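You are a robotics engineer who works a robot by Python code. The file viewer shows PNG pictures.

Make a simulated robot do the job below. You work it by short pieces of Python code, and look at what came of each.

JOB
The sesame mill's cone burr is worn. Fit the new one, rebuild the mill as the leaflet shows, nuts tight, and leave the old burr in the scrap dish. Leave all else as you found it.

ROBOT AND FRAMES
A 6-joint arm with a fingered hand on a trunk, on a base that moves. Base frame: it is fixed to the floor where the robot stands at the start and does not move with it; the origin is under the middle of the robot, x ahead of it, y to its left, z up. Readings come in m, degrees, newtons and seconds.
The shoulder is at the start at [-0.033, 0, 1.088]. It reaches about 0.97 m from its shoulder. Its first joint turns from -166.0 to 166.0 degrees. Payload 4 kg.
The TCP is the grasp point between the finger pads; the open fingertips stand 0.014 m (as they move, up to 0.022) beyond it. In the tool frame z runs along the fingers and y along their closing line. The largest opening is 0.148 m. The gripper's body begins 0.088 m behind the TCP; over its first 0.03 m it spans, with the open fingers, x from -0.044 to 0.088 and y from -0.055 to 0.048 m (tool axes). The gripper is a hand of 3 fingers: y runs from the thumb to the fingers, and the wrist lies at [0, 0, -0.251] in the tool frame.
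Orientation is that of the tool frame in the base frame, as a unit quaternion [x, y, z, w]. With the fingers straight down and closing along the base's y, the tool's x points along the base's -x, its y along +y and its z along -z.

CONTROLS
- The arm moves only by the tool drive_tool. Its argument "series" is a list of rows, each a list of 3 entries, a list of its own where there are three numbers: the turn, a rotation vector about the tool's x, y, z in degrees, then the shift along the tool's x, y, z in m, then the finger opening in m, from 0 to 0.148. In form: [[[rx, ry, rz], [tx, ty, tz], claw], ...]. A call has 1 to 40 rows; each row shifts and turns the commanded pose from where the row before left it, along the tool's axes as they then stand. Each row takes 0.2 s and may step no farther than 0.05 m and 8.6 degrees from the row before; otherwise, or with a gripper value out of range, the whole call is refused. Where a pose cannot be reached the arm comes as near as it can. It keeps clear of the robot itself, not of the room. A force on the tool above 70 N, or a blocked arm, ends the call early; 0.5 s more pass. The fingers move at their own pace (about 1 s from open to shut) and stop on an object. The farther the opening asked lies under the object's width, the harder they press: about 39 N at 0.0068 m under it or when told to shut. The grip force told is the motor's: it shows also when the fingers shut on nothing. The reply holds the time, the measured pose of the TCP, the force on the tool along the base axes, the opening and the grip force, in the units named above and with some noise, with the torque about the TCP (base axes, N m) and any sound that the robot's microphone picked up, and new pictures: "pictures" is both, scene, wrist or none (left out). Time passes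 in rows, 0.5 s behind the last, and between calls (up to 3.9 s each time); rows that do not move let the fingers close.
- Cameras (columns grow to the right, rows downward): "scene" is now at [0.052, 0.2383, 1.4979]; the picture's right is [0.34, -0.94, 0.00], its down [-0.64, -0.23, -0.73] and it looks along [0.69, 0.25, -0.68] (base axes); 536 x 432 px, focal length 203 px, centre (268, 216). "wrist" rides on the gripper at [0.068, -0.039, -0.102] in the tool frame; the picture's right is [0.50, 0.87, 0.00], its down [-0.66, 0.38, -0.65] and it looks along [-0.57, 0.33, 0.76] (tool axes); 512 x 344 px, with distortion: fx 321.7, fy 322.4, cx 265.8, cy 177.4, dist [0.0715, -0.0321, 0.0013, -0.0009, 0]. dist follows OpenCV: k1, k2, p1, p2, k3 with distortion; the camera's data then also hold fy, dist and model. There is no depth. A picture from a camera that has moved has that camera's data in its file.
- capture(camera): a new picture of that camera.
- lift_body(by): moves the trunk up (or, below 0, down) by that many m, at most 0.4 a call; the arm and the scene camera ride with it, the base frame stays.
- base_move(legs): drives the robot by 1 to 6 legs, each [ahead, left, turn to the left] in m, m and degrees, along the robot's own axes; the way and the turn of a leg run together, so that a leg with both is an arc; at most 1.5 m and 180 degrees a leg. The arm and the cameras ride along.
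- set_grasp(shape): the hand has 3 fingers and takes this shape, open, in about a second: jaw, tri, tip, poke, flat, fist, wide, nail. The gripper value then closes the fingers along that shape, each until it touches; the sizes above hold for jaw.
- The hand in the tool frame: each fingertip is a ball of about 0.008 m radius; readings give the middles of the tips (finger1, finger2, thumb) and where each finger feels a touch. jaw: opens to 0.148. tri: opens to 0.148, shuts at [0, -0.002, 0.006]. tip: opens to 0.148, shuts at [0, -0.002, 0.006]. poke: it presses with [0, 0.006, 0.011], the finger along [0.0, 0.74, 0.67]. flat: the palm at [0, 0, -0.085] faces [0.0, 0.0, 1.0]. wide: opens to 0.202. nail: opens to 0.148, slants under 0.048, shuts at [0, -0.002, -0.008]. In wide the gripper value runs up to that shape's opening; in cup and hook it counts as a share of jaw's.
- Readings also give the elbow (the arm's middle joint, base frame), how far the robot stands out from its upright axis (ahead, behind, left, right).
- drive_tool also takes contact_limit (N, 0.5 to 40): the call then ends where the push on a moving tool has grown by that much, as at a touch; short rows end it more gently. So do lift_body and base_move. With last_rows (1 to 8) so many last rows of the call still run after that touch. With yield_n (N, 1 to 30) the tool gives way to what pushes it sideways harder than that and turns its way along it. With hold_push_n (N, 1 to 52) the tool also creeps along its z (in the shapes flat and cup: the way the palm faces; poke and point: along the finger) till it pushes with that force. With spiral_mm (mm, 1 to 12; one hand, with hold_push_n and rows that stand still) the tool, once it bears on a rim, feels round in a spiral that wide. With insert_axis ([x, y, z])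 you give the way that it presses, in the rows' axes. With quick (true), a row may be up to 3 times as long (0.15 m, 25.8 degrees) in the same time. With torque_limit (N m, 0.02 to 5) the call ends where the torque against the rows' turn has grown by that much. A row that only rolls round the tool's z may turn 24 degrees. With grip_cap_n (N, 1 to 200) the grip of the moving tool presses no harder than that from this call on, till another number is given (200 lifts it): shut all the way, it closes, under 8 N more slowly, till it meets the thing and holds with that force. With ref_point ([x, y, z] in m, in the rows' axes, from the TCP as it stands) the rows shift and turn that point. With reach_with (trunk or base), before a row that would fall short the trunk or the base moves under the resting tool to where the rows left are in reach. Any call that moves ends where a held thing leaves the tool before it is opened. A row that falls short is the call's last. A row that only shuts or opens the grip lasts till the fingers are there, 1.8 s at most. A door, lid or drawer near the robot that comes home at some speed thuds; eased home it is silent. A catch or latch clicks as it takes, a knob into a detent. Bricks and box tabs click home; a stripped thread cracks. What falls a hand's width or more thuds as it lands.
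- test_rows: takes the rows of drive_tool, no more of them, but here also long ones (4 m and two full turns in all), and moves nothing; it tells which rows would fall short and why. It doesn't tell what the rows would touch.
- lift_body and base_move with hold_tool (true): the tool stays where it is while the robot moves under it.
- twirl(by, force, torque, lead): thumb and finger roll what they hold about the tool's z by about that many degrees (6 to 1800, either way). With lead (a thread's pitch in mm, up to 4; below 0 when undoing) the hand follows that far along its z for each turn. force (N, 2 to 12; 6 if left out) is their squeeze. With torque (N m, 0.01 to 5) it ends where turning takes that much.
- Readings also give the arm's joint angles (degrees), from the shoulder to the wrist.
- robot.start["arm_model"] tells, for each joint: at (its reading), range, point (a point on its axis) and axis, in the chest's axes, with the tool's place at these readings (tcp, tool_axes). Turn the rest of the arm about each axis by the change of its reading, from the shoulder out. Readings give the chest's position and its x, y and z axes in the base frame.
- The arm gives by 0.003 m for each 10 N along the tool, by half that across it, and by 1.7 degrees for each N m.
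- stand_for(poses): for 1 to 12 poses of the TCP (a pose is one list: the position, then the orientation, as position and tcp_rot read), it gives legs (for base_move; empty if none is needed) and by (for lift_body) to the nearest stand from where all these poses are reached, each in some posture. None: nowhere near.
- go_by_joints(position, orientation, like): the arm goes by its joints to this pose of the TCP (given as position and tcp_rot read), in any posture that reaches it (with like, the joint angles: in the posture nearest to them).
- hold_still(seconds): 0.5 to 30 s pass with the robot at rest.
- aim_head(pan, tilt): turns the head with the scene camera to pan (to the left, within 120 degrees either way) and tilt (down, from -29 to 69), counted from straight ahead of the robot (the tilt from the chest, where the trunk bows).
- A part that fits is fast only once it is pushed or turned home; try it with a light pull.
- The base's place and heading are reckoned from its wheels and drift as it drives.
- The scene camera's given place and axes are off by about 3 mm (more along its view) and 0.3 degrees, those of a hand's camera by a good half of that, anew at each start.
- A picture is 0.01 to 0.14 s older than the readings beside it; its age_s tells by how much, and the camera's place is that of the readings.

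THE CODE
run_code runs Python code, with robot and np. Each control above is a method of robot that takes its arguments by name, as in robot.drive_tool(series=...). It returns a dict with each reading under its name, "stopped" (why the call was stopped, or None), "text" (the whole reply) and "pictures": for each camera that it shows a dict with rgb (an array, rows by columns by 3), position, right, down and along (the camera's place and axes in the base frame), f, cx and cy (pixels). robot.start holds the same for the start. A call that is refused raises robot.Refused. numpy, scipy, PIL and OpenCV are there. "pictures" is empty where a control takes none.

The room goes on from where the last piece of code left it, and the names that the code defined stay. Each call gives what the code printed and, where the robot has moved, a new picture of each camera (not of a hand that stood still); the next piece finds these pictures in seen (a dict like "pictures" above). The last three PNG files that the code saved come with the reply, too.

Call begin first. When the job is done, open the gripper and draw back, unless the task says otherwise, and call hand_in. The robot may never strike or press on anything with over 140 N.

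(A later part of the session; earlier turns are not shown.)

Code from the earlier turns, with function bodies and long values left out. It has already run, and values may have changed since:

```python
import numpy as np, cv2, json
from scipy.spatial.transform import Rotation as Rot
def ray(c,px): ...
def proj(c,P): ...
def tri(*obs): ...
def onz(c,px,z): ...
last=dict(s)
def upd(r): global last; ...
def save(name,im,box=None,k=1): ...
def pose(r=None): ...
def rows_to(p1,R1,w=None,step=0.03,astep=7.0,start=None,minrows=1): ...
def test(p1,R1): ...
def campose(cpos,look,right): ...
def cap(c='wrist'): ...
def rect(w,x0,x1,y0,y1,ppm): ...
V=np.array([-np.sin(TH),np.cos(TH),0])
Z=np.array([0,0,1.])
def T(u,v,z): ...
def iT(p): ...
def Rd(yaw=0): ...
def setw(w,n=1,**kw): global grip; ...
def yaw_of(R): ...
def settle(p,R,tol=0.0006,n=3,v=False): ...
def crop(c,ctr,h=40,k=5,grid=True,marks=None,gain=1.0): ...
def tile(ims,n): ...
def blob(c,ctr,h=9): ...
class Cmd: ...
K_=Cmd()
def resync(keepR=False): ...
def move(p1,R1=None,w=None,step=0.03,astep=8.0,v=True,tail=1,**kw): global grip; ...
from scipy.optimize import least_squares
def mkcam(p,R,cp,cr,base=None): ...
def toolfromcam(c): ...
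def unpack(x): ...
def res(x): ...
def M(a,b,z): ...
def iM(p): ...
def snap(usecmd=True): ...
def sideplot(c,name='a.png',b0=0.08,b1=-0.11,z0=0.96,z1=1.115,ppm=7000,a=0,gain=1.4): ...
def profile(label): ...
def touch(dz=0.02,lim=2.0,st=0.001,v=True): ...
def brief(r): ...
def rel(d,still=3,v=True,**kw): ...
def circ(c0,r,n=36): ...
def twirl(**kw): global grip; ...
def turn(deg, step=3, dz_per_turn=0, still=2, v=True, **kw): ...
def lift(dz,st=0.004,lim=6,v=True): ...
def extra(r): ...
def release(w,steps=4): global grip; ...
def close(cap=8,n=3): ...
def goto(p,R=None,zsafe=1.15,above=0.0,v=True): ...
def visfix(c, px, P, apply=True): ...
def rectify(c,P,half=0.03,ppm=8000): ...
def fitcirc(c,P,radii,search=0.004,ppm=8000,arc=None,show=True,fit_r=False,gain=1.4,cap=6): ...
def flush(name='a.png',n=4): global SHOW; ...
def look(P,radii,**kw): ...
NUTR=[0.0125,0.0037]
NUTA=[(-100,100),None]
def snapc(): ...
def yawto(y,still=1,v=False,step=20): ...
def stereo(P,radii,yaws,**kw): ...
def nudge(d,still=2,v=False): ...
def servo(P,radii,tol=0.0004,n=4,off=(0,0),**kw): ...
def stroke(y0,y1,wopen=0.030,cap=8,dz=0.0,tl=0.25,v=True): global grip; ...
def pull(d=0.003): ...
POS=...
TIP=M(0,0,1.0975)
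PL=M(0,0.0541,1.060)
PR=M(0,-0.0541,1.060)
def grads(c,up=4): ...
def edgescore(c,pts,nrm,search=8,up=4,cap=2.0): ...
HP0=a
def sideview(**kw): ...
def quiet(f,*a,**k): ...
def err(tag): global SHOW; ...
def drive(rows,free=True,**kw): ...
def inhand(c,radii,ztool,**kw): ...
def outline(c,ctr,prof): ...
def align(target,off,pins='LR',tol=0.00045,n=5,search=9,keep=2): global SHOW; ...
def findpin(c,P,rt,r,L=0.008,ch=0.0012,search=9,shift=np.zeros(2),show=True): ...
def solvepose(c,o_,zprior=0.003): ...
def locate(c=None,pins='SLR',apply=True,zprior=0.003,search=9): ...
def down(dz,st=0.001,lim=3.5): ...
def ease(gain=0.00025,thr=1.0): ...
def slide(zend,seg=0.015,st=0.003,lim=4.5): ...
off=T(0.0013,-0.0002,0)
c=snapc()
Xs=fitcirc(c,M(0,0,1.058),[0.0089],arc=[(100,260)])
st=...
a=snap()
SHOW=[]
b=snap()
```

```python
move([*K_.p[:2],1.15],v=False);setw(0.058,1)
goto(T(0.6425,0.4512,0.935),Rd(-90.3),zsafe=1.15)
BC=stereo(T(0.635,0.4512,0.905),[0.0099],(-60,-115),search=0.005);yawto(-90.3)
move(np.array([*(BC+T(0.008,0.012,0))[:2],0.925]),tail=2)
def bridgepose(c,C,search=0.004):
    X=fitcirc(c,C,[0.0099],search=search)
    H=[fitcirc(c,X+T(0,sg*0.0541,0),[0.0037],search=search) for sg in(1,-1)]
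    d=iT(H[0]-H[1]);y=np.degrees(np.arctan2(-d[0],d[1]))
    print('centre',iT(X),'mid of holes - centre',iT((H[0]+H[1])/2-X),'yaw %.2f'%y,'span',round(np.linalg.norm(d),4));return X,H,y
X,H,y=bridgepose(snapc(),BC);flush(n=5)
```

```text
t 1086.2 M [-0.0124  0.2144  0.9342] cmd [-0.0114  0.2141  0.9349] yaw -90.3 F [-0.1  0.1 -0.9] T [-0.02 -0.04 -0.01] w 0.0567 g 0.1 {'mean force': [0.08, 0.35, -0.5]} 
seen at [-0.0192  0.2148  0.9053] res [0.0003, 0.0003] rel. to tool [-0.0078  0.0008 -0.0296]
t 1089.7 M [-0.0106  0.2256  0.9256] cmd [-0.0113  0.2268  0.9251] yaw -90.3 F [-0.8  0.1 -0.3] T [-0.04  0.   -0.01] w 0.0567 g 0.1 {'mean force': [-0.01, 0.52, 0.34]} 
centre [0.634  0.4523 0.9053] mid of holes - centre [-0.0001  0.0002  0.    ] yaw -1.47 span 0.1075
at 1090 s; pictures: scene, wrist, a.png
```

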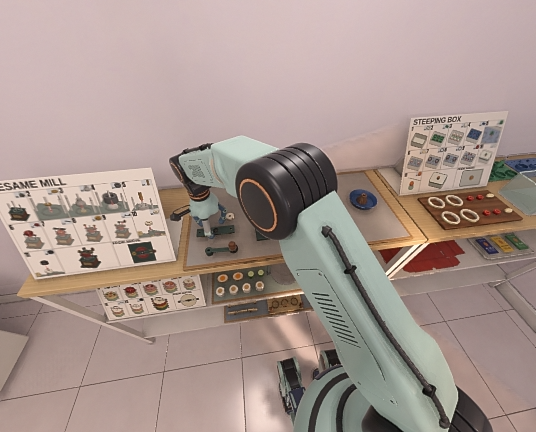

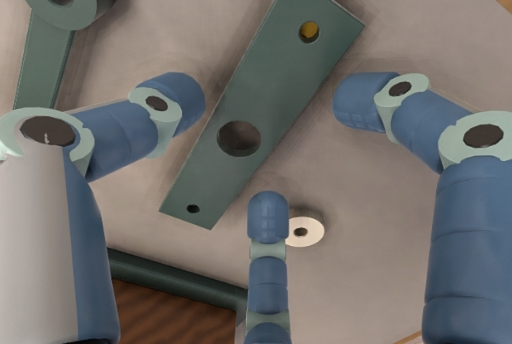

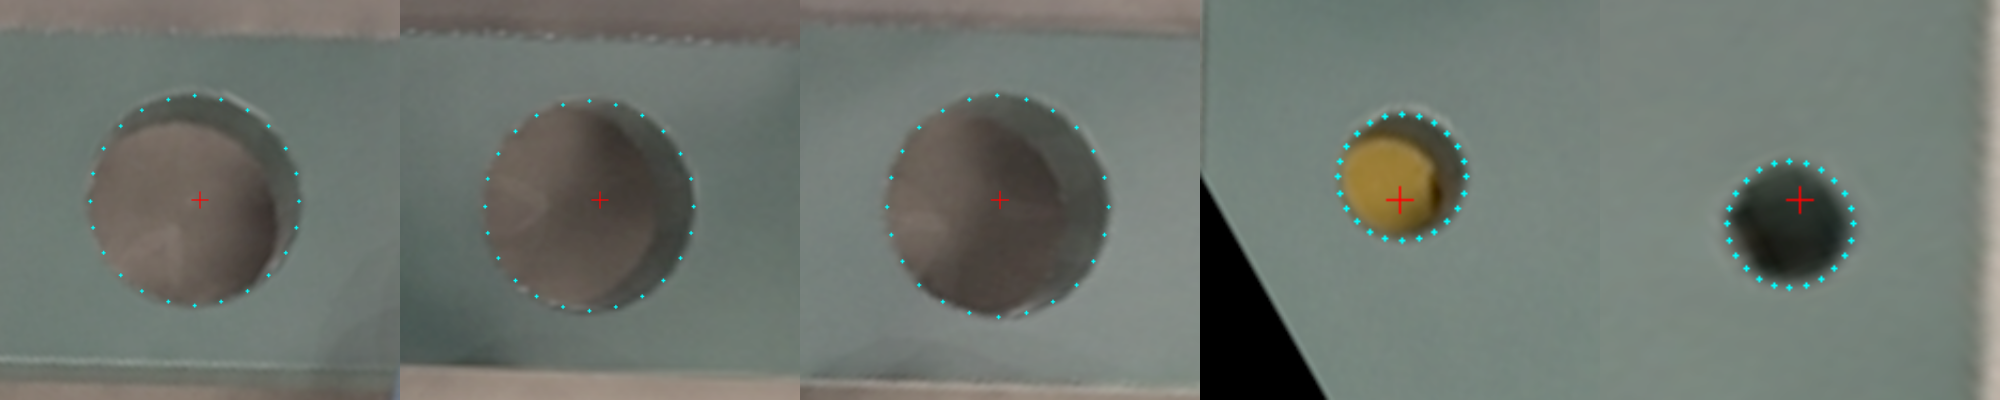

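```python
BC=X.copy();BC[2]=0.9047
yawto(-91.5)
move(np.array([*(BC+T(0.008,0.005,0))[:2],0.9072]),step=0.004,tail=2,contact_limit=4)
e=servo(BC,[0.0099],off=(-0.008,-0.005),tol=0.0007,n=3);SHOW=[]
r=setw(0.040,4,grip_cap_n=8,free=False);brief(r);print(r['fingertips'])
r=lift(0.015,st=0.002,lim=6);print(r['fingertips'])
c=snapc();X,H,y=bridgepose(c,c['p']+T(-0.008,-0.005,-0.0025));print(iT(X-c['p']));flush()
```

```text
t 1091.8 M [-0.0119  0.219   0.9075] cmd [-0.0119  0.22    0.9072] yaw -91.3 F [-0.8 -1.4 -0.8] T [0.   0.   0.01] w 0.0567 g 0.0 {'mean force': [-0.49, -0.56, -0.42]} 
 offset mm [ 0.57 -0.91]
 offset mm [0.63 0.19]
t 1094.4 M [-0.0116  0.2195  0.9075] cmd [-0.0114  0.2192  0.9072] yaw -91.3 F [ 0.5  0.4 -0.2] T [-0.01 -0.02  0.  ] w 0.0419 g 7.6 {'mean force': [0.3, 0.07, 0.08], 'touch': [[0.021, 0.0083, 0.0048], [-0.0223, 0.0081, 0.0052], [-0.0004, -0.0241, 0.0063]]} 
[[0.0213, 0.0138, 0.0047], [-0.0211, 0.0131, 0.0058], [-0.0006, -0.0301, 0.0058]]
t 1096.9 M [-0.0113  0.2196  0.9221] cmd [-0.0114  0.2192  0.9222] yaw -91.3 F [-0.3 -1.4 -2.2] T [ 0.03 -0.02 -0.02] w 0.0403 g 4.8 {'mean force': [-0.17, 0.03, -1.29], 'touch': [[0.0183, 0.0074, 0.0036], [-0.0189, 0.0082, 0.0048], [-0.0001, -0.024, 0.0056]]} 
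[[0.0187, 0.0139, 0.0047], [-0.0186, 0.0135, 0.0044], [-0.0006, -0.0301, 0.0058]]
centre [0.6343 0.4515 0.9197] mid of holes - centre [-0.      0.0006  0.    ] yaw -2.40 span 0.106
[-0.0082 -0.0049 -0.0025]
at 1097 s; pictures: scene, wrist, a.png
```

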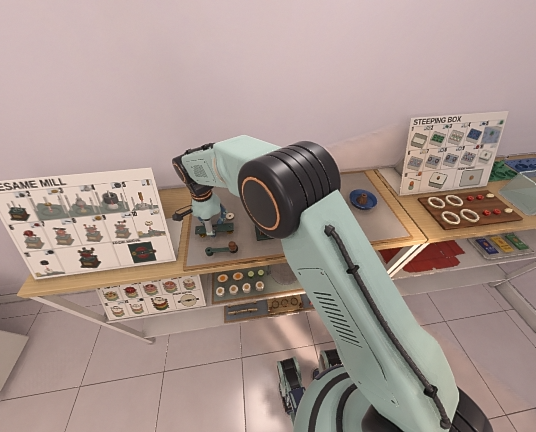

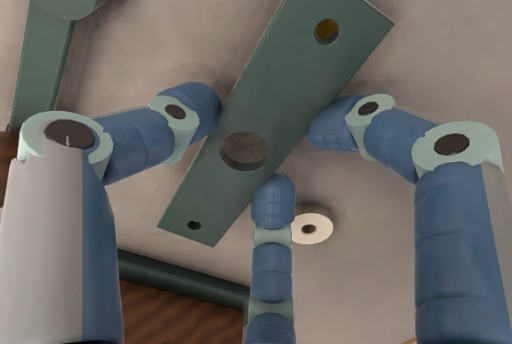

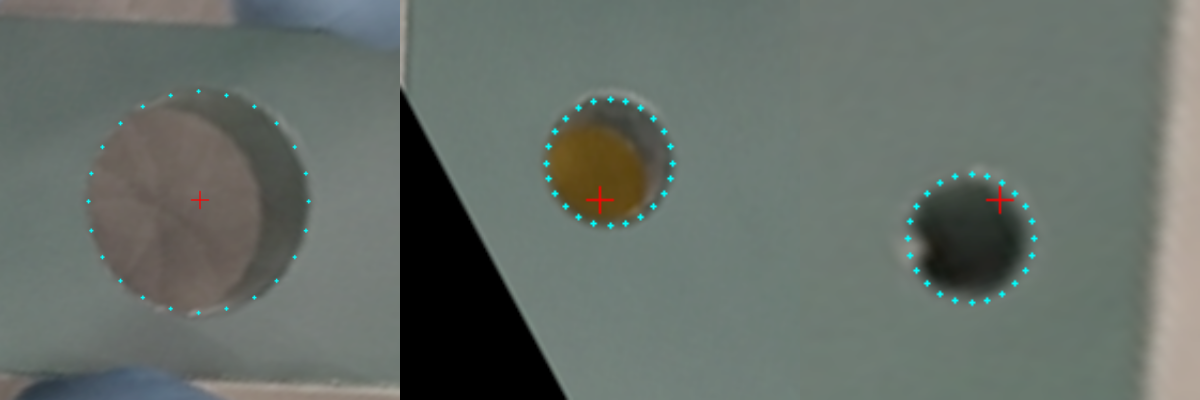

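```python
def bridge3d(c,C0):
    X,H,y=quiet(bridgepose,c,C0);px=[proj(c,P)[0] for P in (H[0],X,H[1])]
    def pts(x):
        d=Rot.from_euler('z',x[3]).apply(V)*np.cos(x[4])+Z*np.sin(x[4]);C=C0+x[:3];return np.array([C+0.0541*d,C,C-0.0541*d])
    so=least_squares(lambda x:np.r_[(proj(c,pts(x))-px).ravel()/0.25,x[4]/0.03],np.zeros(5),x_scale=0.001);x=so.x;P=pts(x)
    print('bridge centre in hand mm',(iT(P[1]-c['p'])*1000).round(1),'yaw %.2f pitch %.2f'%tuple(np.degrees(x[3:])),'res',(so.fun[:6]*0.25).round(1));return P,x
P,x=bridge3d(c,c['p']+T(-0.008,-0.005,-0.003))
r=setw(0.037,4,grip_cap_n=8,free=False);brief(r);print(r['fingertips'])
move([*K_.p[:2],1.13],step=0.02,v=False);move(M(0.008,0.005,1.14),step=0.02,tail=3);print(last['fingertips'])
c=snapc();SHOW=[];P,x=bridge3d(c,c['p']+T(-0.008,-0.005,-0.003));flush()
```

```text
bridge centre in hand mm [-8.2 -5.3 -2.9] yaw -1.98 pitch 1.40 res [-0.1 -0.   0.2  0.1 -0.1 -0. ]
t 1097.9 M [-0.0114  0.2196  0.9221] cmd [-0.0114  0.2192  0.9222] yaw -91.3 F [ 0.3  0.7 -1.4] T [-0.02 -0.04  0.01] w 0.0406 g 8.1 {'mean force': [-0.23, 0.07, -1.56], 'touch': [[0.0186, 0.0088, 0.0041], [-0.0195, 0.0082, 0.0043], [-0.0005, -0.0243, 0.0074]]} 
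[[0.0187, 0.0139, 0.0047], [-0.0192, 0.0144, 0.0035], [-0.0003, -0.0291, 0.0056]]
t 1103.4 M [0.0088 0.0064 1.1424] cmd [0.0081 0.0051 1.1402] yaw -91.3 F [ 1.1 -0.1 -1. ] T [ 0.02  0.   -0.01] w 0.0403 g 7.8 {'mean force': [0.03, -0.49, -1.65], 'touch': [[0.0197, 0.0078, 0.0045], [-0.0188, 0.0082, 0.0043], [0.0005, -0.0235, 0.0061]]} 
[[0.0187, 0.0139, 0.0047], [-0.0187, 0.0142, 0.0037], [-0.0003, -0.0291, 0.0056]]
bridge centre in hand mm [-8.1 -5.1 -3. ] yaw -1.47 pitch 1.60 res [-0.1 -0.   0.2  0.1 -0.1 -0. ]
at 1103 s; pictures: scene, wrist, a.png
```

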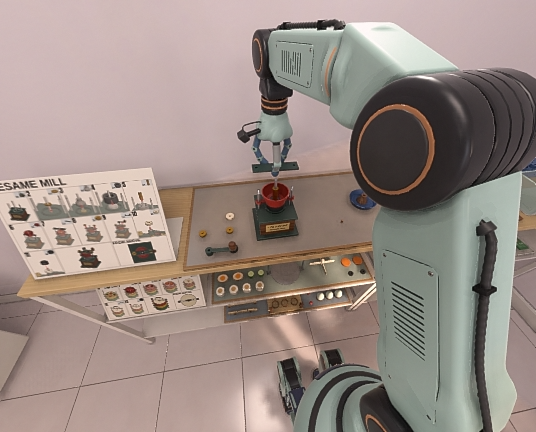

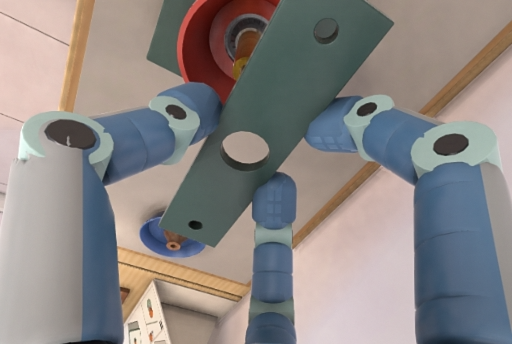

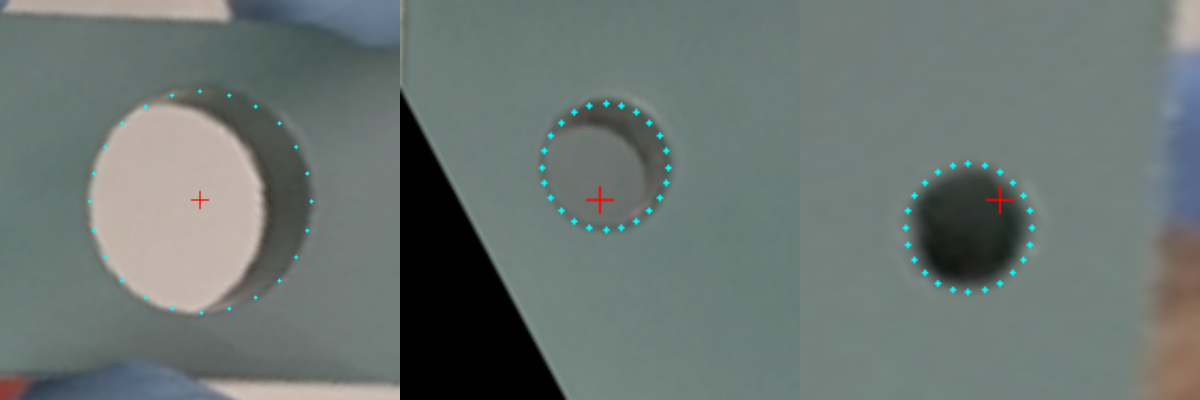

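```python
turn(0.55,v=False)
off=T(-0.0081,-0.0052,0)
move(M(0,0,1.115)-off,step=0.005,tail=2,v=False)
move(M(0,0,1.09)-off,step=0.003,tail=2,contact_limit=3.5)
if not last['stopped']:
    locate(pins='S');move(M(0,0,1.0745)-off,step=0.003,tail=2,contact_limit=3.5)
c=snapc();x=locate(c,pins='S',apply=False);P,xb=bridge3d(c,c['p']+T(-0.008,-0.005,-0.003))
SHOW=[crop(c,proj(c,PL)[0],25,8,marks=proj(c,circ(PL,0.0021,12)),gain=1.3),crop(c,proj(c,PR)[0],25,8,marks=proj(c,circ(PR,0.0021,12)),gain=1.3),crop(c,proj(c,M(0,0,1.07))[0],50,4,marks=proj(c,circ(M(0,0,1.058),0.0089,24)),gain=1.3)];flush()
```

```text
t 1108.4 M [0.0087 0.0057 1.0908] cmd [0.0081 0.0053 1.09  ] yaw -90.9 F [ 0.  -0.2 -1.5] T [-0.   -0.01 -0.01] w 0.0401 g 8.3 {'mean force': [-0.04, -0.35, -1.62], 'touch': [[0.0183, 0.0079, 0.0032], [-0.0171, 0.0079, 0.004], [0.0003, -0.024, 0.006]]} 
 hand at [0.0091 0.0055 1.0901] off mm [1.1 0.2 0. ] yaw 0.00 [('S', 2.5)] res 0.0 
t 1110.2 M [0.0073 0.0056 1.0741] cmd [0.008  0.0053 1.0745] yaw -90.9 F [ 0.1  0.4 -1.9] T [ 0.01  0.02 -0.03] w 0.0401 g 7.8 {'mean force': [-0.2, 0.18, -1.48], 'touch': [[0.0191, 0.008, 0.0044], [-0.0186, 0.0083, 0.0037], [-0.0002, -0.0238, 0.0055]]} 
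 hand at [0.0072 0.0049 1.0745] off mm [-0.8 -0.4  0. ] yaw -0.00 [('S', 2.4)] res 0.0 
bridge centre in hand mm [-7.9 -5.1 -2.8] yaw -0.96 pitch 1.85 res [-0.  0.  0. -0. -0.  0.]
at 1110 s; pictures: scene, wrist, a.png
```

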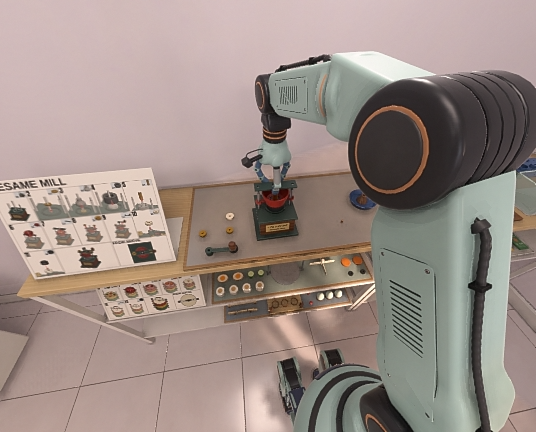

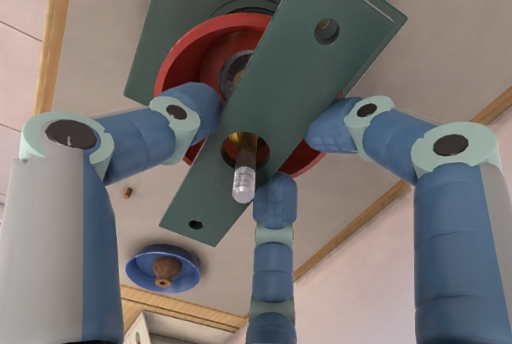

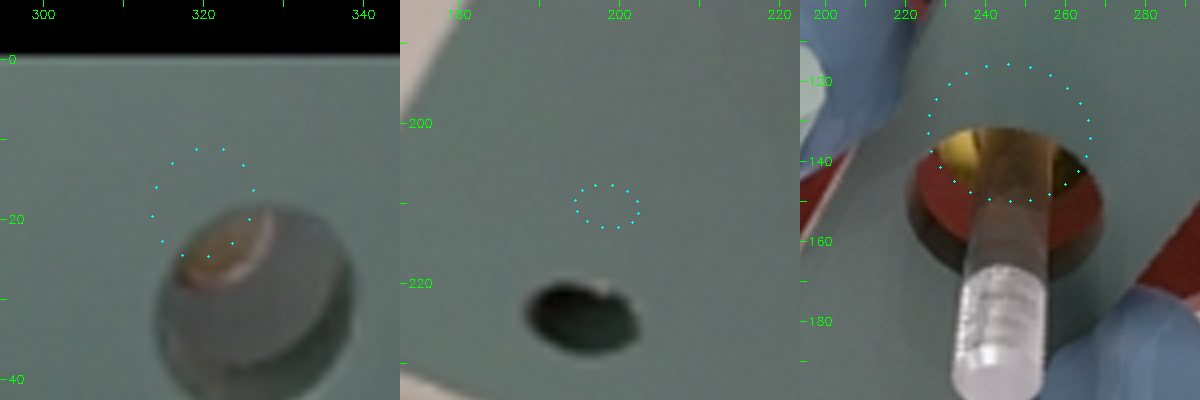

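```python
nudge([0.0007,0.0002]);x=locate(pins='S',apply=True);SHOW=[]
print('bridge centre off mm',iT(K_.p+off-TIP)[:2]*1000)
st=down(0.012,st=0.0008,lim=3.5)
c=snapc();x=locate(c,pins='S',apply=False);P,xb=bridge3d(c,c['p']+T(-0.008,-0.005,-0.003))
SHOW=[crop(c,proj(c,PL)[0],25,8,marks=proj(c,circ(PL,0.0021,12)),gain=1.3),crop(c,proj(c,PR)[0],25,8,marks=proj(c,circ(PR,0.0021,12)),gain=1.3),crop(c,proj(c,M(0,0,1.06))[0],50,4,marks=proj(c,circ(M(0,0,1.058),0.0089,24)),gain=1.3)];flush()
```

```text
hand at [0.0081 0.0055 1.0745] off mm [-0.6 -0.  -0. ] yaw -0.00 [('S', 2.5)] res 0.0 
bridge centre off mm [0.1007 0.1685]
t 1115.0 M [0.0079 0.0043 1.0635] cmd [0.0081 0.0055 1.0625] yaw -90.9 F [-0.4  0.  -2.1] T [-0.    0.03 -0.04] w 0.0399 g 7.4 {'mean force': [-0.37, 0.03, -1.29], 'touch': [[0.0181, 0.0086, 0.004], [-0.0175, 0.008, 0.0042], [0.0006, -0.0241, 0.0061]]} 
 hand at [0.0083 0.0051 1.0625] off mm [ 0.1 -0.4  0. ] yaw 0.00 [('S', 1.4)] res 0.0 
bridge centre in hand mm [-7.8 -5.4 -3. ] yaw -1.19 pitch 1.63 res [ 0.1  0.1 -0.2 -0.2  0.1  0.1]
at 1115 s; pictures: scene, wrist, a.png
```

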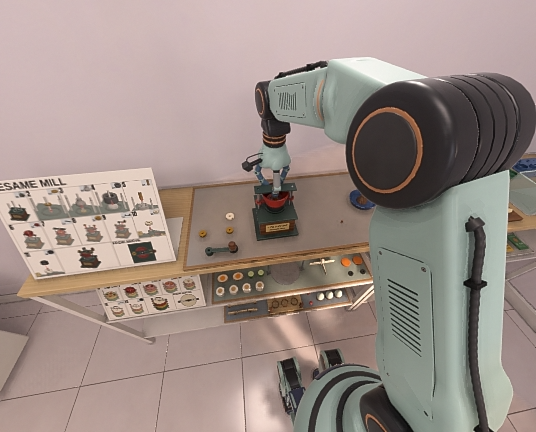

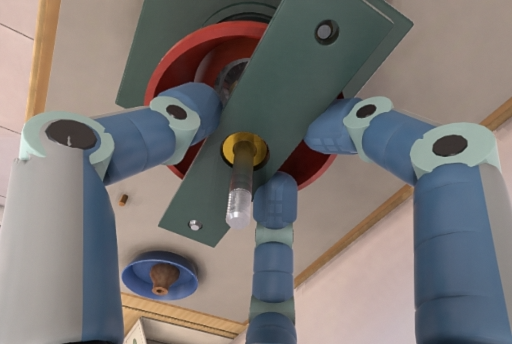

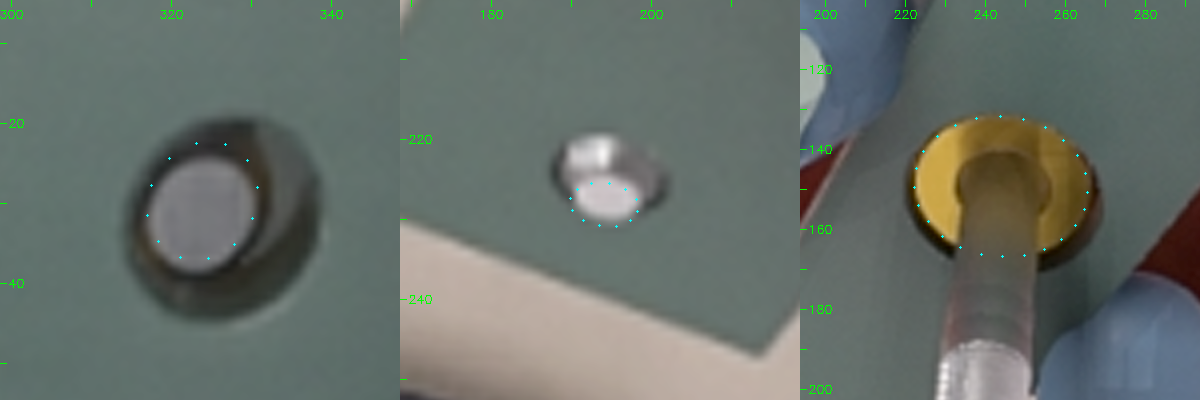

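```python
st=down(0.010,st=0.001,lim=3.5);a=snap()
rel([0,0,0.002],still=1)
grip=0.047
r=drive([[[0,0,0],[0,0,0],0.047]]+[[[0,0,0],[0,0,-0.002],0.047]]*2+[[[0,0,0],[0,0,0],0.047]]*2,free=False);brief(r)
r=lift(0.008,st=0.002,lim=5);setw(0.056,1);r=lift(0.02,st=0.005,lim=5)
b=snap();save('a.png',np.hstack([a['rgb'],b['rgb']]),k=1.5)
```

```text
t 1118.0 M [0.0083 0.0059 1.0533] cmd [0.0081 0.0055 1.0525] yaw -90.9 F [ 0.1  0.6 -0.6] T [-0.06  0.04  0.05] w 0.0399 g 8.0 {'mean force': [-0.12, -0.28, -0.83], 'touch': [[0.0176, 0.0084, 0.0042], [-0.0189, 0.0076, 0.0033], [-0.0004, -0.0235, 0.0061]]} 
t 1118.7 M [0.0086 0.0055 1.0554] cmd [0.0081 0.0055 1.0545] yaw -90.9 F [-0.5  0.7 -1.6] T [ 0.   -0.03  0.05] w 0.0399 g 8.6 {'touch': [[0.0182, 0.0081, 0.0044], [-0.0177, 0.0082, 0.0042], [-0.0001, -0.0242, 0.006]]} 
t 1120.3 M [0.0072 0.0045 1.0601] cmd [0.0081 0.0055 1.0585] yaw -90.9 F [-1.7 -2.5  1.1] T [-0.   -0.01  0.01] w 0.0462 g 0.0 {'mean force': [-0.24, -2.28, 2.11], 'touch': [[0.0259, 0.019, 0.0143], None, None]} 
t 1121.7 M [0.0071 0.0064 1.0666] cmd [0.0081 0.0055 1.0665] yaw -90.7 F [ 0.1 -0.3  0.2] T [-0.01 -0.01 -0.04] w 0.0466 g 0.0 {'mean force': [0.04, 0.14, 0.13]} 
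t 1123.7 M [0.0061 0.0064 1.0868] cmd [0.008  0.0055 1.0865] yaw -90.7 F [-0.2  0.8 -0.3] T [ 0.   -0.03  0.  ] w 0.0551 g 0.1 {'mean force': [0.21, 0.36, 0.23]}
at 1124 s; pictures: scene, wrist, a.png
```

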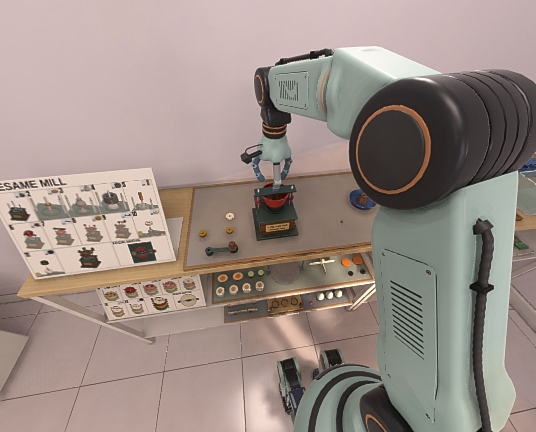

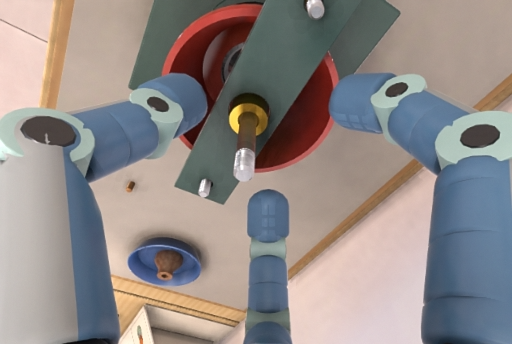

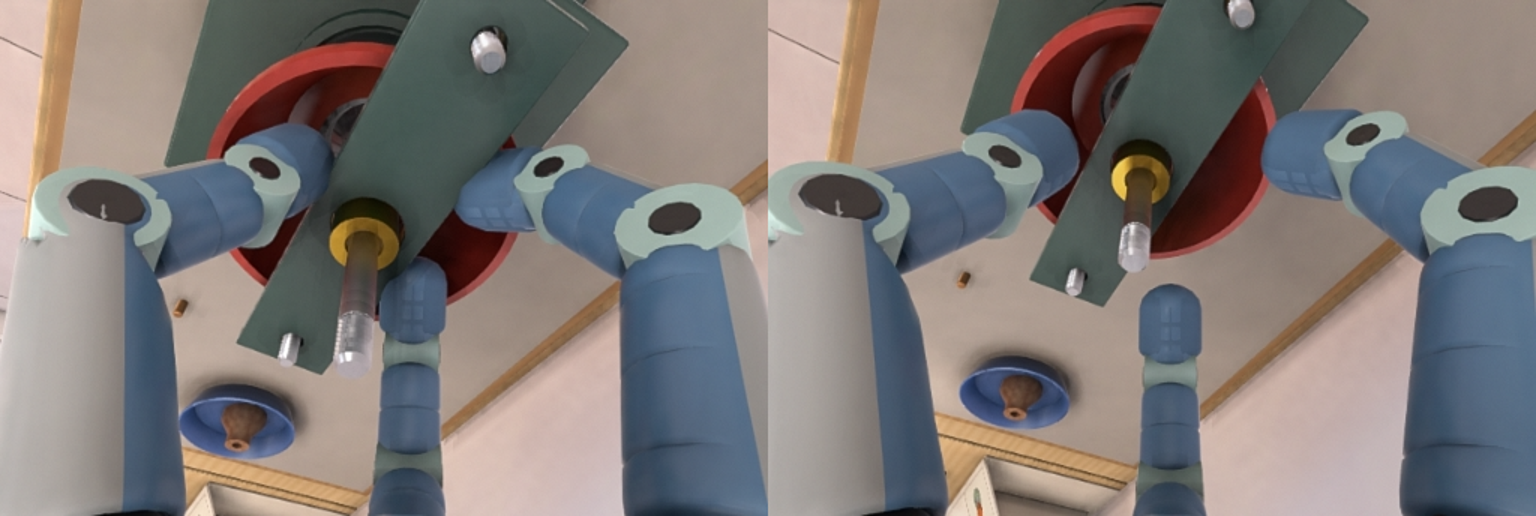

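```python
def pick(P,radii,ztool,yaw,wopen,cap,yaws,**kw):
    global SHOW
    move([*K_.p[:2],max(K_.p[2],1.14)],v=False);setw(wopen,1)
    goto(P+[0,0,0.035],Rd(yaw),zsafe=1.14,v=False)
    X=fitcirc(snap(),P,radii,search=0.007,**kw)
    move(X+[0,0,0.019],step=0.008,tail=2,v=False)
    X=stereo(X,radii,yaws,**kw);yawto(yaw)
    move(X+[0,0,ztool],step=0.003,tail=2,contact_limit=3.5)
    e=servo(X,radii,tol=0.0006,n=4,**kw);SHOW=SHOW[-1:]
    print('top is',round(K_.p[2]-X[2],4),'under the TCP');zt=K_.p[2]-X[2]
    close(cap,4);r=lift(0.02,st=0.004,lim=6)
    d=inhand(snapc(),radii,zt,**kw);return d,zt
d,zt=pick(POS['n2'],NUTR,0.0038,-45,0.036,8,(-15,-75),arc=NUTA);flush()
```

```text
seen at [-0.0192  0.2616  0.899 ] res [0.0001, 0.0001] rel. to tool [-0.0006  0.0009 -0.0191]
t 1135.2 M [-0.0197  0.2622  0.9045] cmd [-0.0193  0.2616  0.9029] yaw -45.0 F [ 0.6 -0.2 -0.3] T [-0.03 -0.01 -0.01] w 0.0354 g 0.0 {'mean force': [-0.24, 0.3, 0.12]} 
 offset mm [0.28 0.4 ]
top is 0.0039 under the TCP
t 1137.0 M [-0.0196  0.2622  0.9044] cmd [-0.0193  0.2616  0.9029] yaw -45.0 F [-0.2  0.2 -0.2] T [ 0.04 -0.01  0.  ] w 0.0197 g 8.1 {'mean force': [-0.21, -0.23, 0.16], 'touch': [[0.011, 0.0063, 0.0065], [-0.0104, 0.0065, 0.0053], [0.0004, -0.0111, 0.006]]} 
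t 1138.6 M [-0.0198  0.2623  0.9224] cmd [-0.0193  0.2616  0.9228] yaw -45.0 F [ 0.3  0.1 -1. ] T [ 0.    0.   -0.01] w 0.0197 g 8.4 {'mean force': [-0.16, -0.18, -0.58], 'touch': [[0.0111, 0.0058, 0.006], [-0.0105, 0.0061, 0.0051], [0.0001, -0.0109, 0.0057]]} 
in hand (u,v) mm [1.31 0.75]
at 1139 s; pictures: scene, wrist, a.png
```

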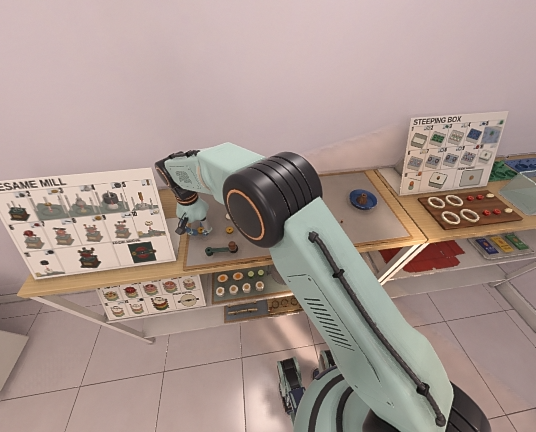

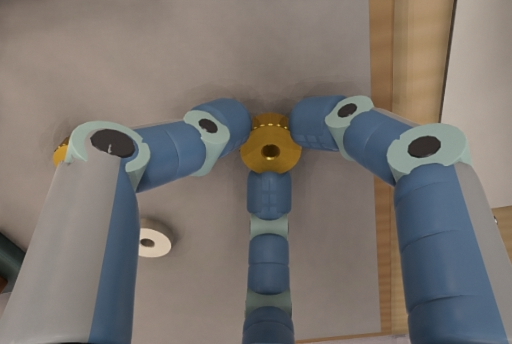

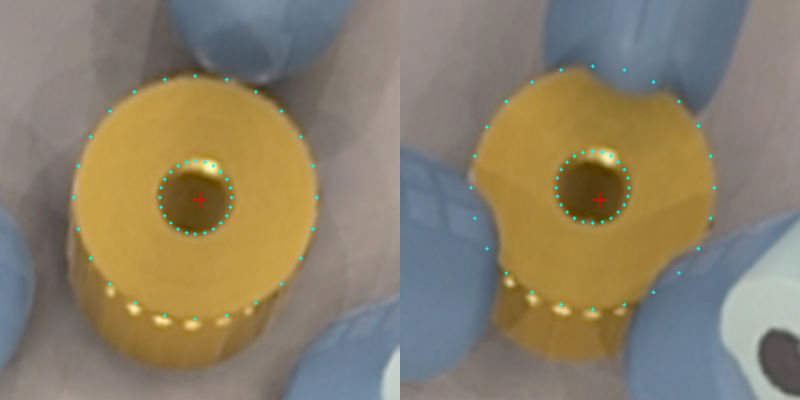

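```python
def offnow(radii,zt,**kw):
    d=inhand(snapc(),radii,zt,**kw);d[2]=0;return d
move([*K_.p[:2],1.14],v=False);move(PL+[0,0,0.08],Rd(-90),tail=2,v=False)
off=offnow(NUTR,zt,arc=NUTA)
move(PL-off+[0,0,0.05],step=0.005,tail=2,v=False)
e=align(PL,off,pins='SLR');flush()
```

```text
in hand (u,v) mm [ 0.69 -0.13]
 hand at [-0.0015  0.0547  1.1095] off mm [-0.7  0.5 -0.4] yaw 0.33 [('L', 2.1), ('S', 1.5), ('R', 1.8)] res 0.4 
  part off the pin mm [-0.77  0.51]
 hand at [-0.0004  0.0543  1.11  ] off mm [-0.2  0.5  0.1] yaw 0.28 [('R', 1.7), ('S', 1.6), ('L', 2.2)] res 0.6 
  part off the pin mm [0.34 0.1 ]
at 1145 s; pictures: scene, wrist, a.png
```

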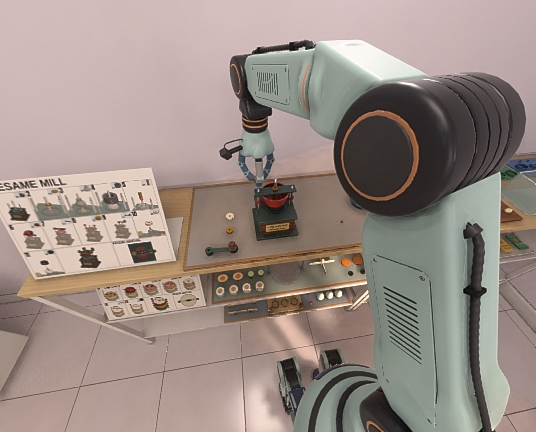

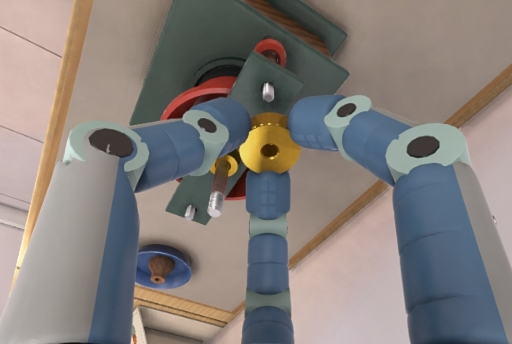

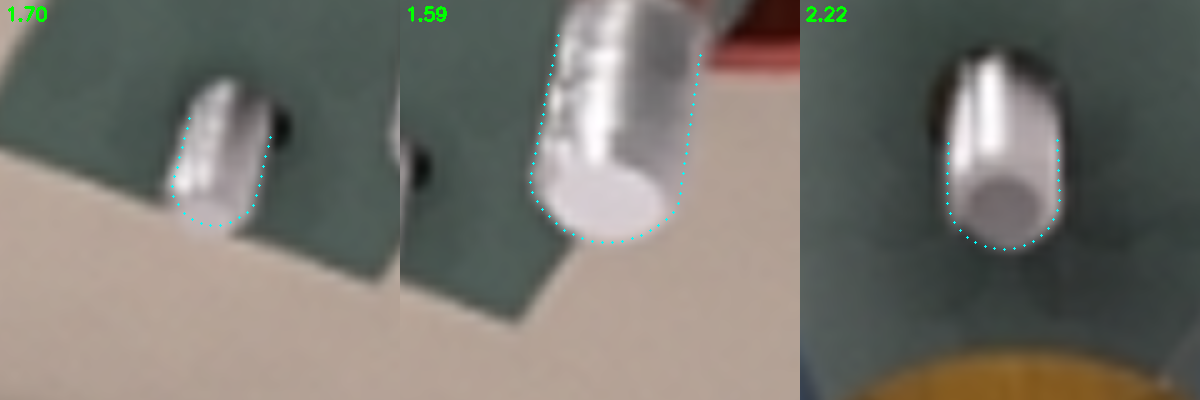

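```python
off=T(0.001,-0.0003,0);nudge([-0.0005,0])
move([*K_.p[:2],1.094],step=0.003,tail=2,v=False)
e=align(PL,off,pins='SLR',n=3,tol=0.0006);S_=list(SHOW)
st=down(K_.p[2]-1.068,st=0.0012,lim=3)
x=locate(pins='SR',apply=False);c=snapc();inhand(c,NUTR,zt,arc=NUTA);SHOW=S_+SHOW[-1:];flush()
```

```text
hand at [0.     0.0521 1.0944] off mm [ 0.7 -2.1  0.5] yaw 0.16 [('R', 1.7), ('S', 1.4), ('L', 1.7)] res 1.4 DOUBTFUL
  part off the pin mm [ 0.98 -2.33]
 hand at [0.0006 0.052  1.0922] off mm [ 2.1 -4.  -1.7] yaw -0.13 [('L', 1.7), ('S', 1.4), ('R', 1.7)] res 1.4 DOUBTFUL
  part off the pin mm [ 1.53 -2.39]
 hand at [-0.0003  0.0534  1.0935] off mm [ 2.4 -4.5 -0.5] yaw -0.33 [('L', 1.2), ('S', 1.3), ('R', 1.7)] res 0.1 
  part off the pin mm [ 0.69 -0.96]
t 1153.9 M [-0.0037  0.057   1.0764] cmd [-0.0003  0.0534  1.0762] yaw -89.6 F [-0.1  0.3  1.4] T [-0.03 -0.01  0.01] w 0.0201 g 5.3 {'mean force': [-0.06, -0.07, 1.09], 'touch': [[0.011, 0.0048, 0.0053], [-0.013, 0.0061, 0.0065], [0.0005, -0.0122, 0.0055]]} 
   STOPPED: stopped in row 17: the force on the tool changed by as much as was ask {}
 hand at [-0.0033  0.0548  1.0757] off mm [-3.   1.4 -0.5] yaw -0.02 [('R', 2.0), ('S', 1.3)] res 0.3 
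in hand (u,v) mm [ 0.56 -0.44]
at 1154 s; pictures: scene, wrist, a.png
```

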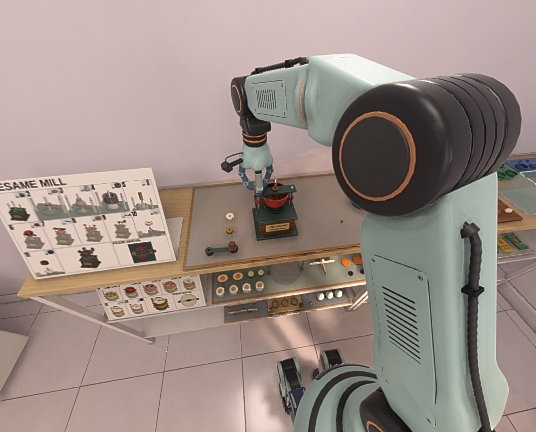

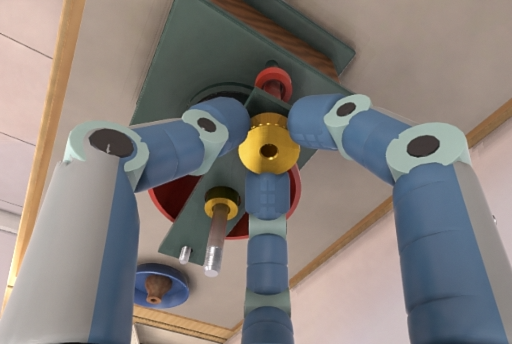

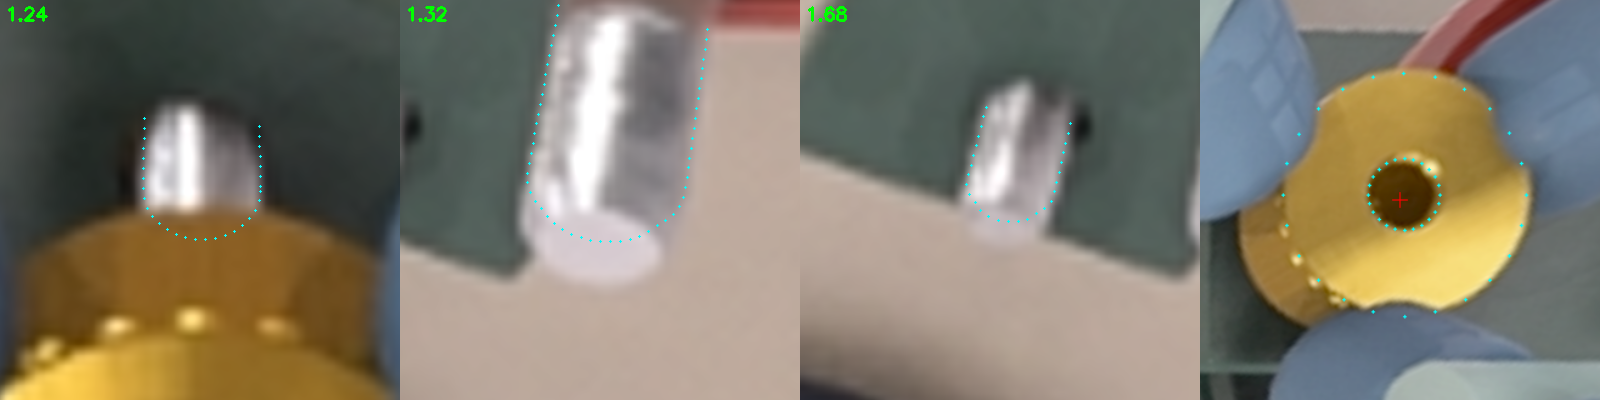

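```python
lift(0.006,st=0.002,v=False);K_.p=K_.p+T(-0.0028,0.0035,0);K_.n=4
move(PL-off+[0,0,0.048],step=0.005,tail=2)
off=0.5*(off+offnow(NUTR,zt,arc=NUTA))
e=align(PL,off,pins='SLR');S_=list(SHOW)
if np.linalg.norm(e)<0.0008:
    move([*K_.p[:2],1.081],step=0.003,tail=1,v=False)
    st=down(0.013,st=0.001,lim=3)
c=snapc();inhand(c,NUTR,zt,arc=NUTA);SHOW=S_+SHOW[-1:];flush()
```

```text
t 1156.9 M [-0.0014  0.0559  1.1081] cmd [-0.0011  0.0547  1.108 ] yaw -89.6 F [-1.1 -0.2 -1. ] T [-0.    0.02  0.01] w 0.0202 g 6.5 {'mean force': [-0.3, 0.1, 0.15], 'touch': [[0.0104, 0.0051, 0.0066], [-0.0115, 0.0066, 0.0065], [0.0005, -0.0116, 0.0061]]} 
in hand (u,v) mm [ 0.75 -0.  ]
 hand at [-0.0001  0.0551  1.1087] off mm [1.  0.4 0.7] yaw 0.19 [('R', 1.6), ('S', 1.6), ('L', 2.2)] res 0.4 
  part off the pin mm [0.81 0.82]
 hand at [-0.0003  0.0543  1.1087] off mm [1.5 0.3 0.7] yaw 0.26 [('S', 1.6), ('L', 2.2), ('R', 1.7)] res 0.4 
  part off the pin mm [0.6  0.05]
 hand at [-0.0012  0.0532  1.1094] off mm [ 1.  -0.8  1.4] yaw 0.16 [('S', 1.7), ('L', 2.2), ('R', 1.8)] res 0.6 
  part off the pin mm [-0.31 -1.08]
 hand at [-0.0014  0.0542  1.1091] off mm [ 0.6 -0.6  1.1] yaw 0.26 [('S', 1.6), ('L', 2.2), ('R', 1.8)] res 0.7 
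  part off the pin mm [-0.52  0.01]
 hand at [-0.0014  0.0542  1.109 ] off mm [ 0.2 -0.6  1. ] yaw 0.29 [('L', 2.2), ('S', 1.6), ('R', 1.8)] res 0.6 
  part off the pin mm [-0.5 -0. ]
t 1165.8 M [-0.0014  0.0552  1.0707] cmd [-0.0013  0.0542  1.0707] yaw -89.6 F [-0.3 -0.5  1.3] T [-0.01 -0.02 -0.03] w 0.0218 g 7.7 {'mean force': [0.77, 0.03, 1.13], 'touch': [[0.0114, 0.0049, 0.0052], [-0.0114, 0.0054, 0.005], [0.0003, -0.0115, 0.0061]]} 
   STOPPED: stopped in row 12: the force on the tool changed by as much as was ask {}
in hand (u,v) mm [ 0.75 -0.94]
at 1166 s; pictures: scene, wrist, a.png
```

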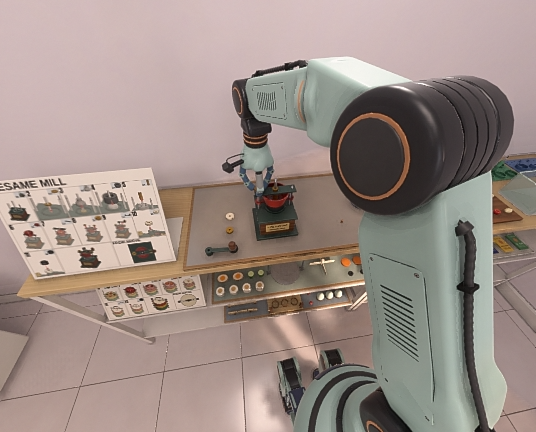

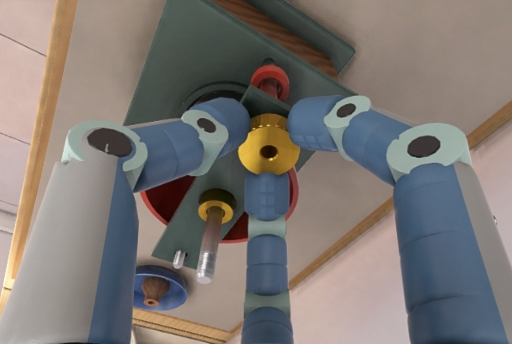

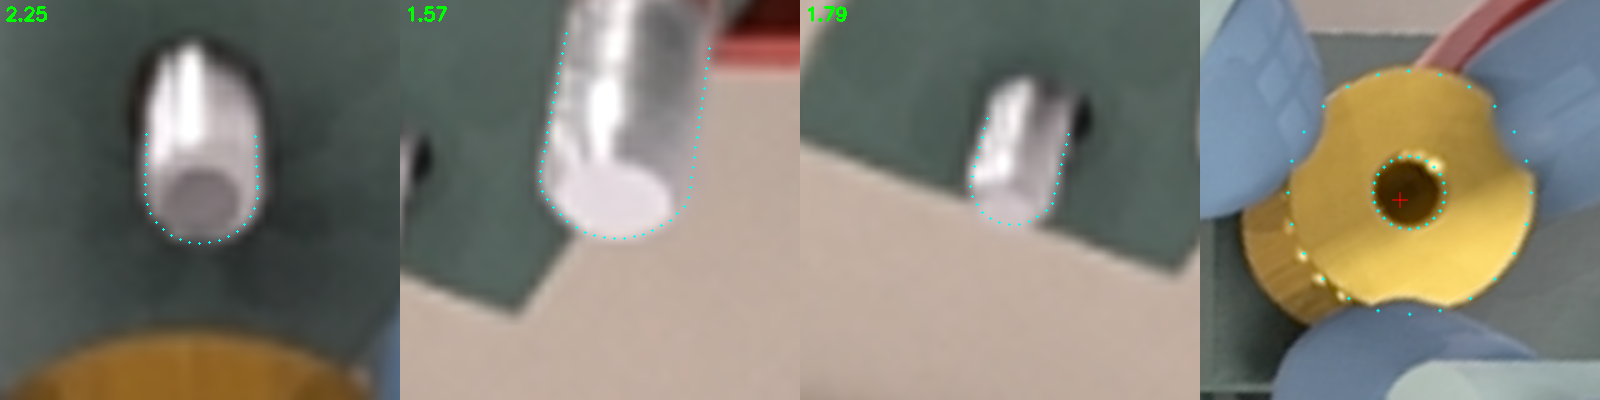

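```python
release(0.031)
X=stereo(M(0,0.0541,1.0678),NUTR,(-96,-26),arc=NUTA)
servo(X,NUTR,arc=NUTA,tol=0.0005,n=3);zrel0=X[2]-K_.p[2]
for i in range(5):
    r=stroke(-21,-101,dz=-0.0005 if i<2 else -0.0002,tl=0.12)
    if r['stopped']: break
setw(0.031,2)
X2=stereo(X-[0,0,0.001],NUTR,(-96,-26),arc=NUTA);print('sank',X[2]-X2[2]);flush()
```

```text
t 1167.4 M [-0.0014  0.0552  1.0704] cmd [-0.0013  0.0542  1.0707] yaw -89.6 F [-0.7 -0.9 -0.3] T [0.02 0.   0.01] w 0.0305 g 0.2 {'mean force': [0.2, -0.07, 0.48]} 
seen at [-0.0007  0.054   1.068 ] res [0.0003, 0.0003] rel. to tool [ 0.0006 -0.0002 -0.0027]
 offset mm [ 0.26 -0.11]
yaw -101 z 1.0702 F [-0.  -0.8  0.3] Tz 0.05 w 0.0201 g 5.8  
yaw -102 z 1.0697 F [1.5 2.8 0.7] Tz 0.05 w 0.0214 g 8.0  
yaw -101 z 1.0695 F [ 0.3 -1.1 -0.1] Tz 0.0 w 0.0203 g 7.8  
yaw -101 z 1.0693 F [-0.5  0.   0.2] Tz 0.01 w 0.0209 g 6.0  
yaw -101 z 1.0691 F [-0.1 -0.7  0. ] Tz 0.05 w 0.0188 g 5.9  
seen at [-0.0008  0.0541  1.0673] res [0.0001, 0.0001] rel. to tool [ 0.0005 -0.0002 -0.0018]
sank 0.0007588119417725192
at 1195 s; pictures: scene, wrist, a.png
```

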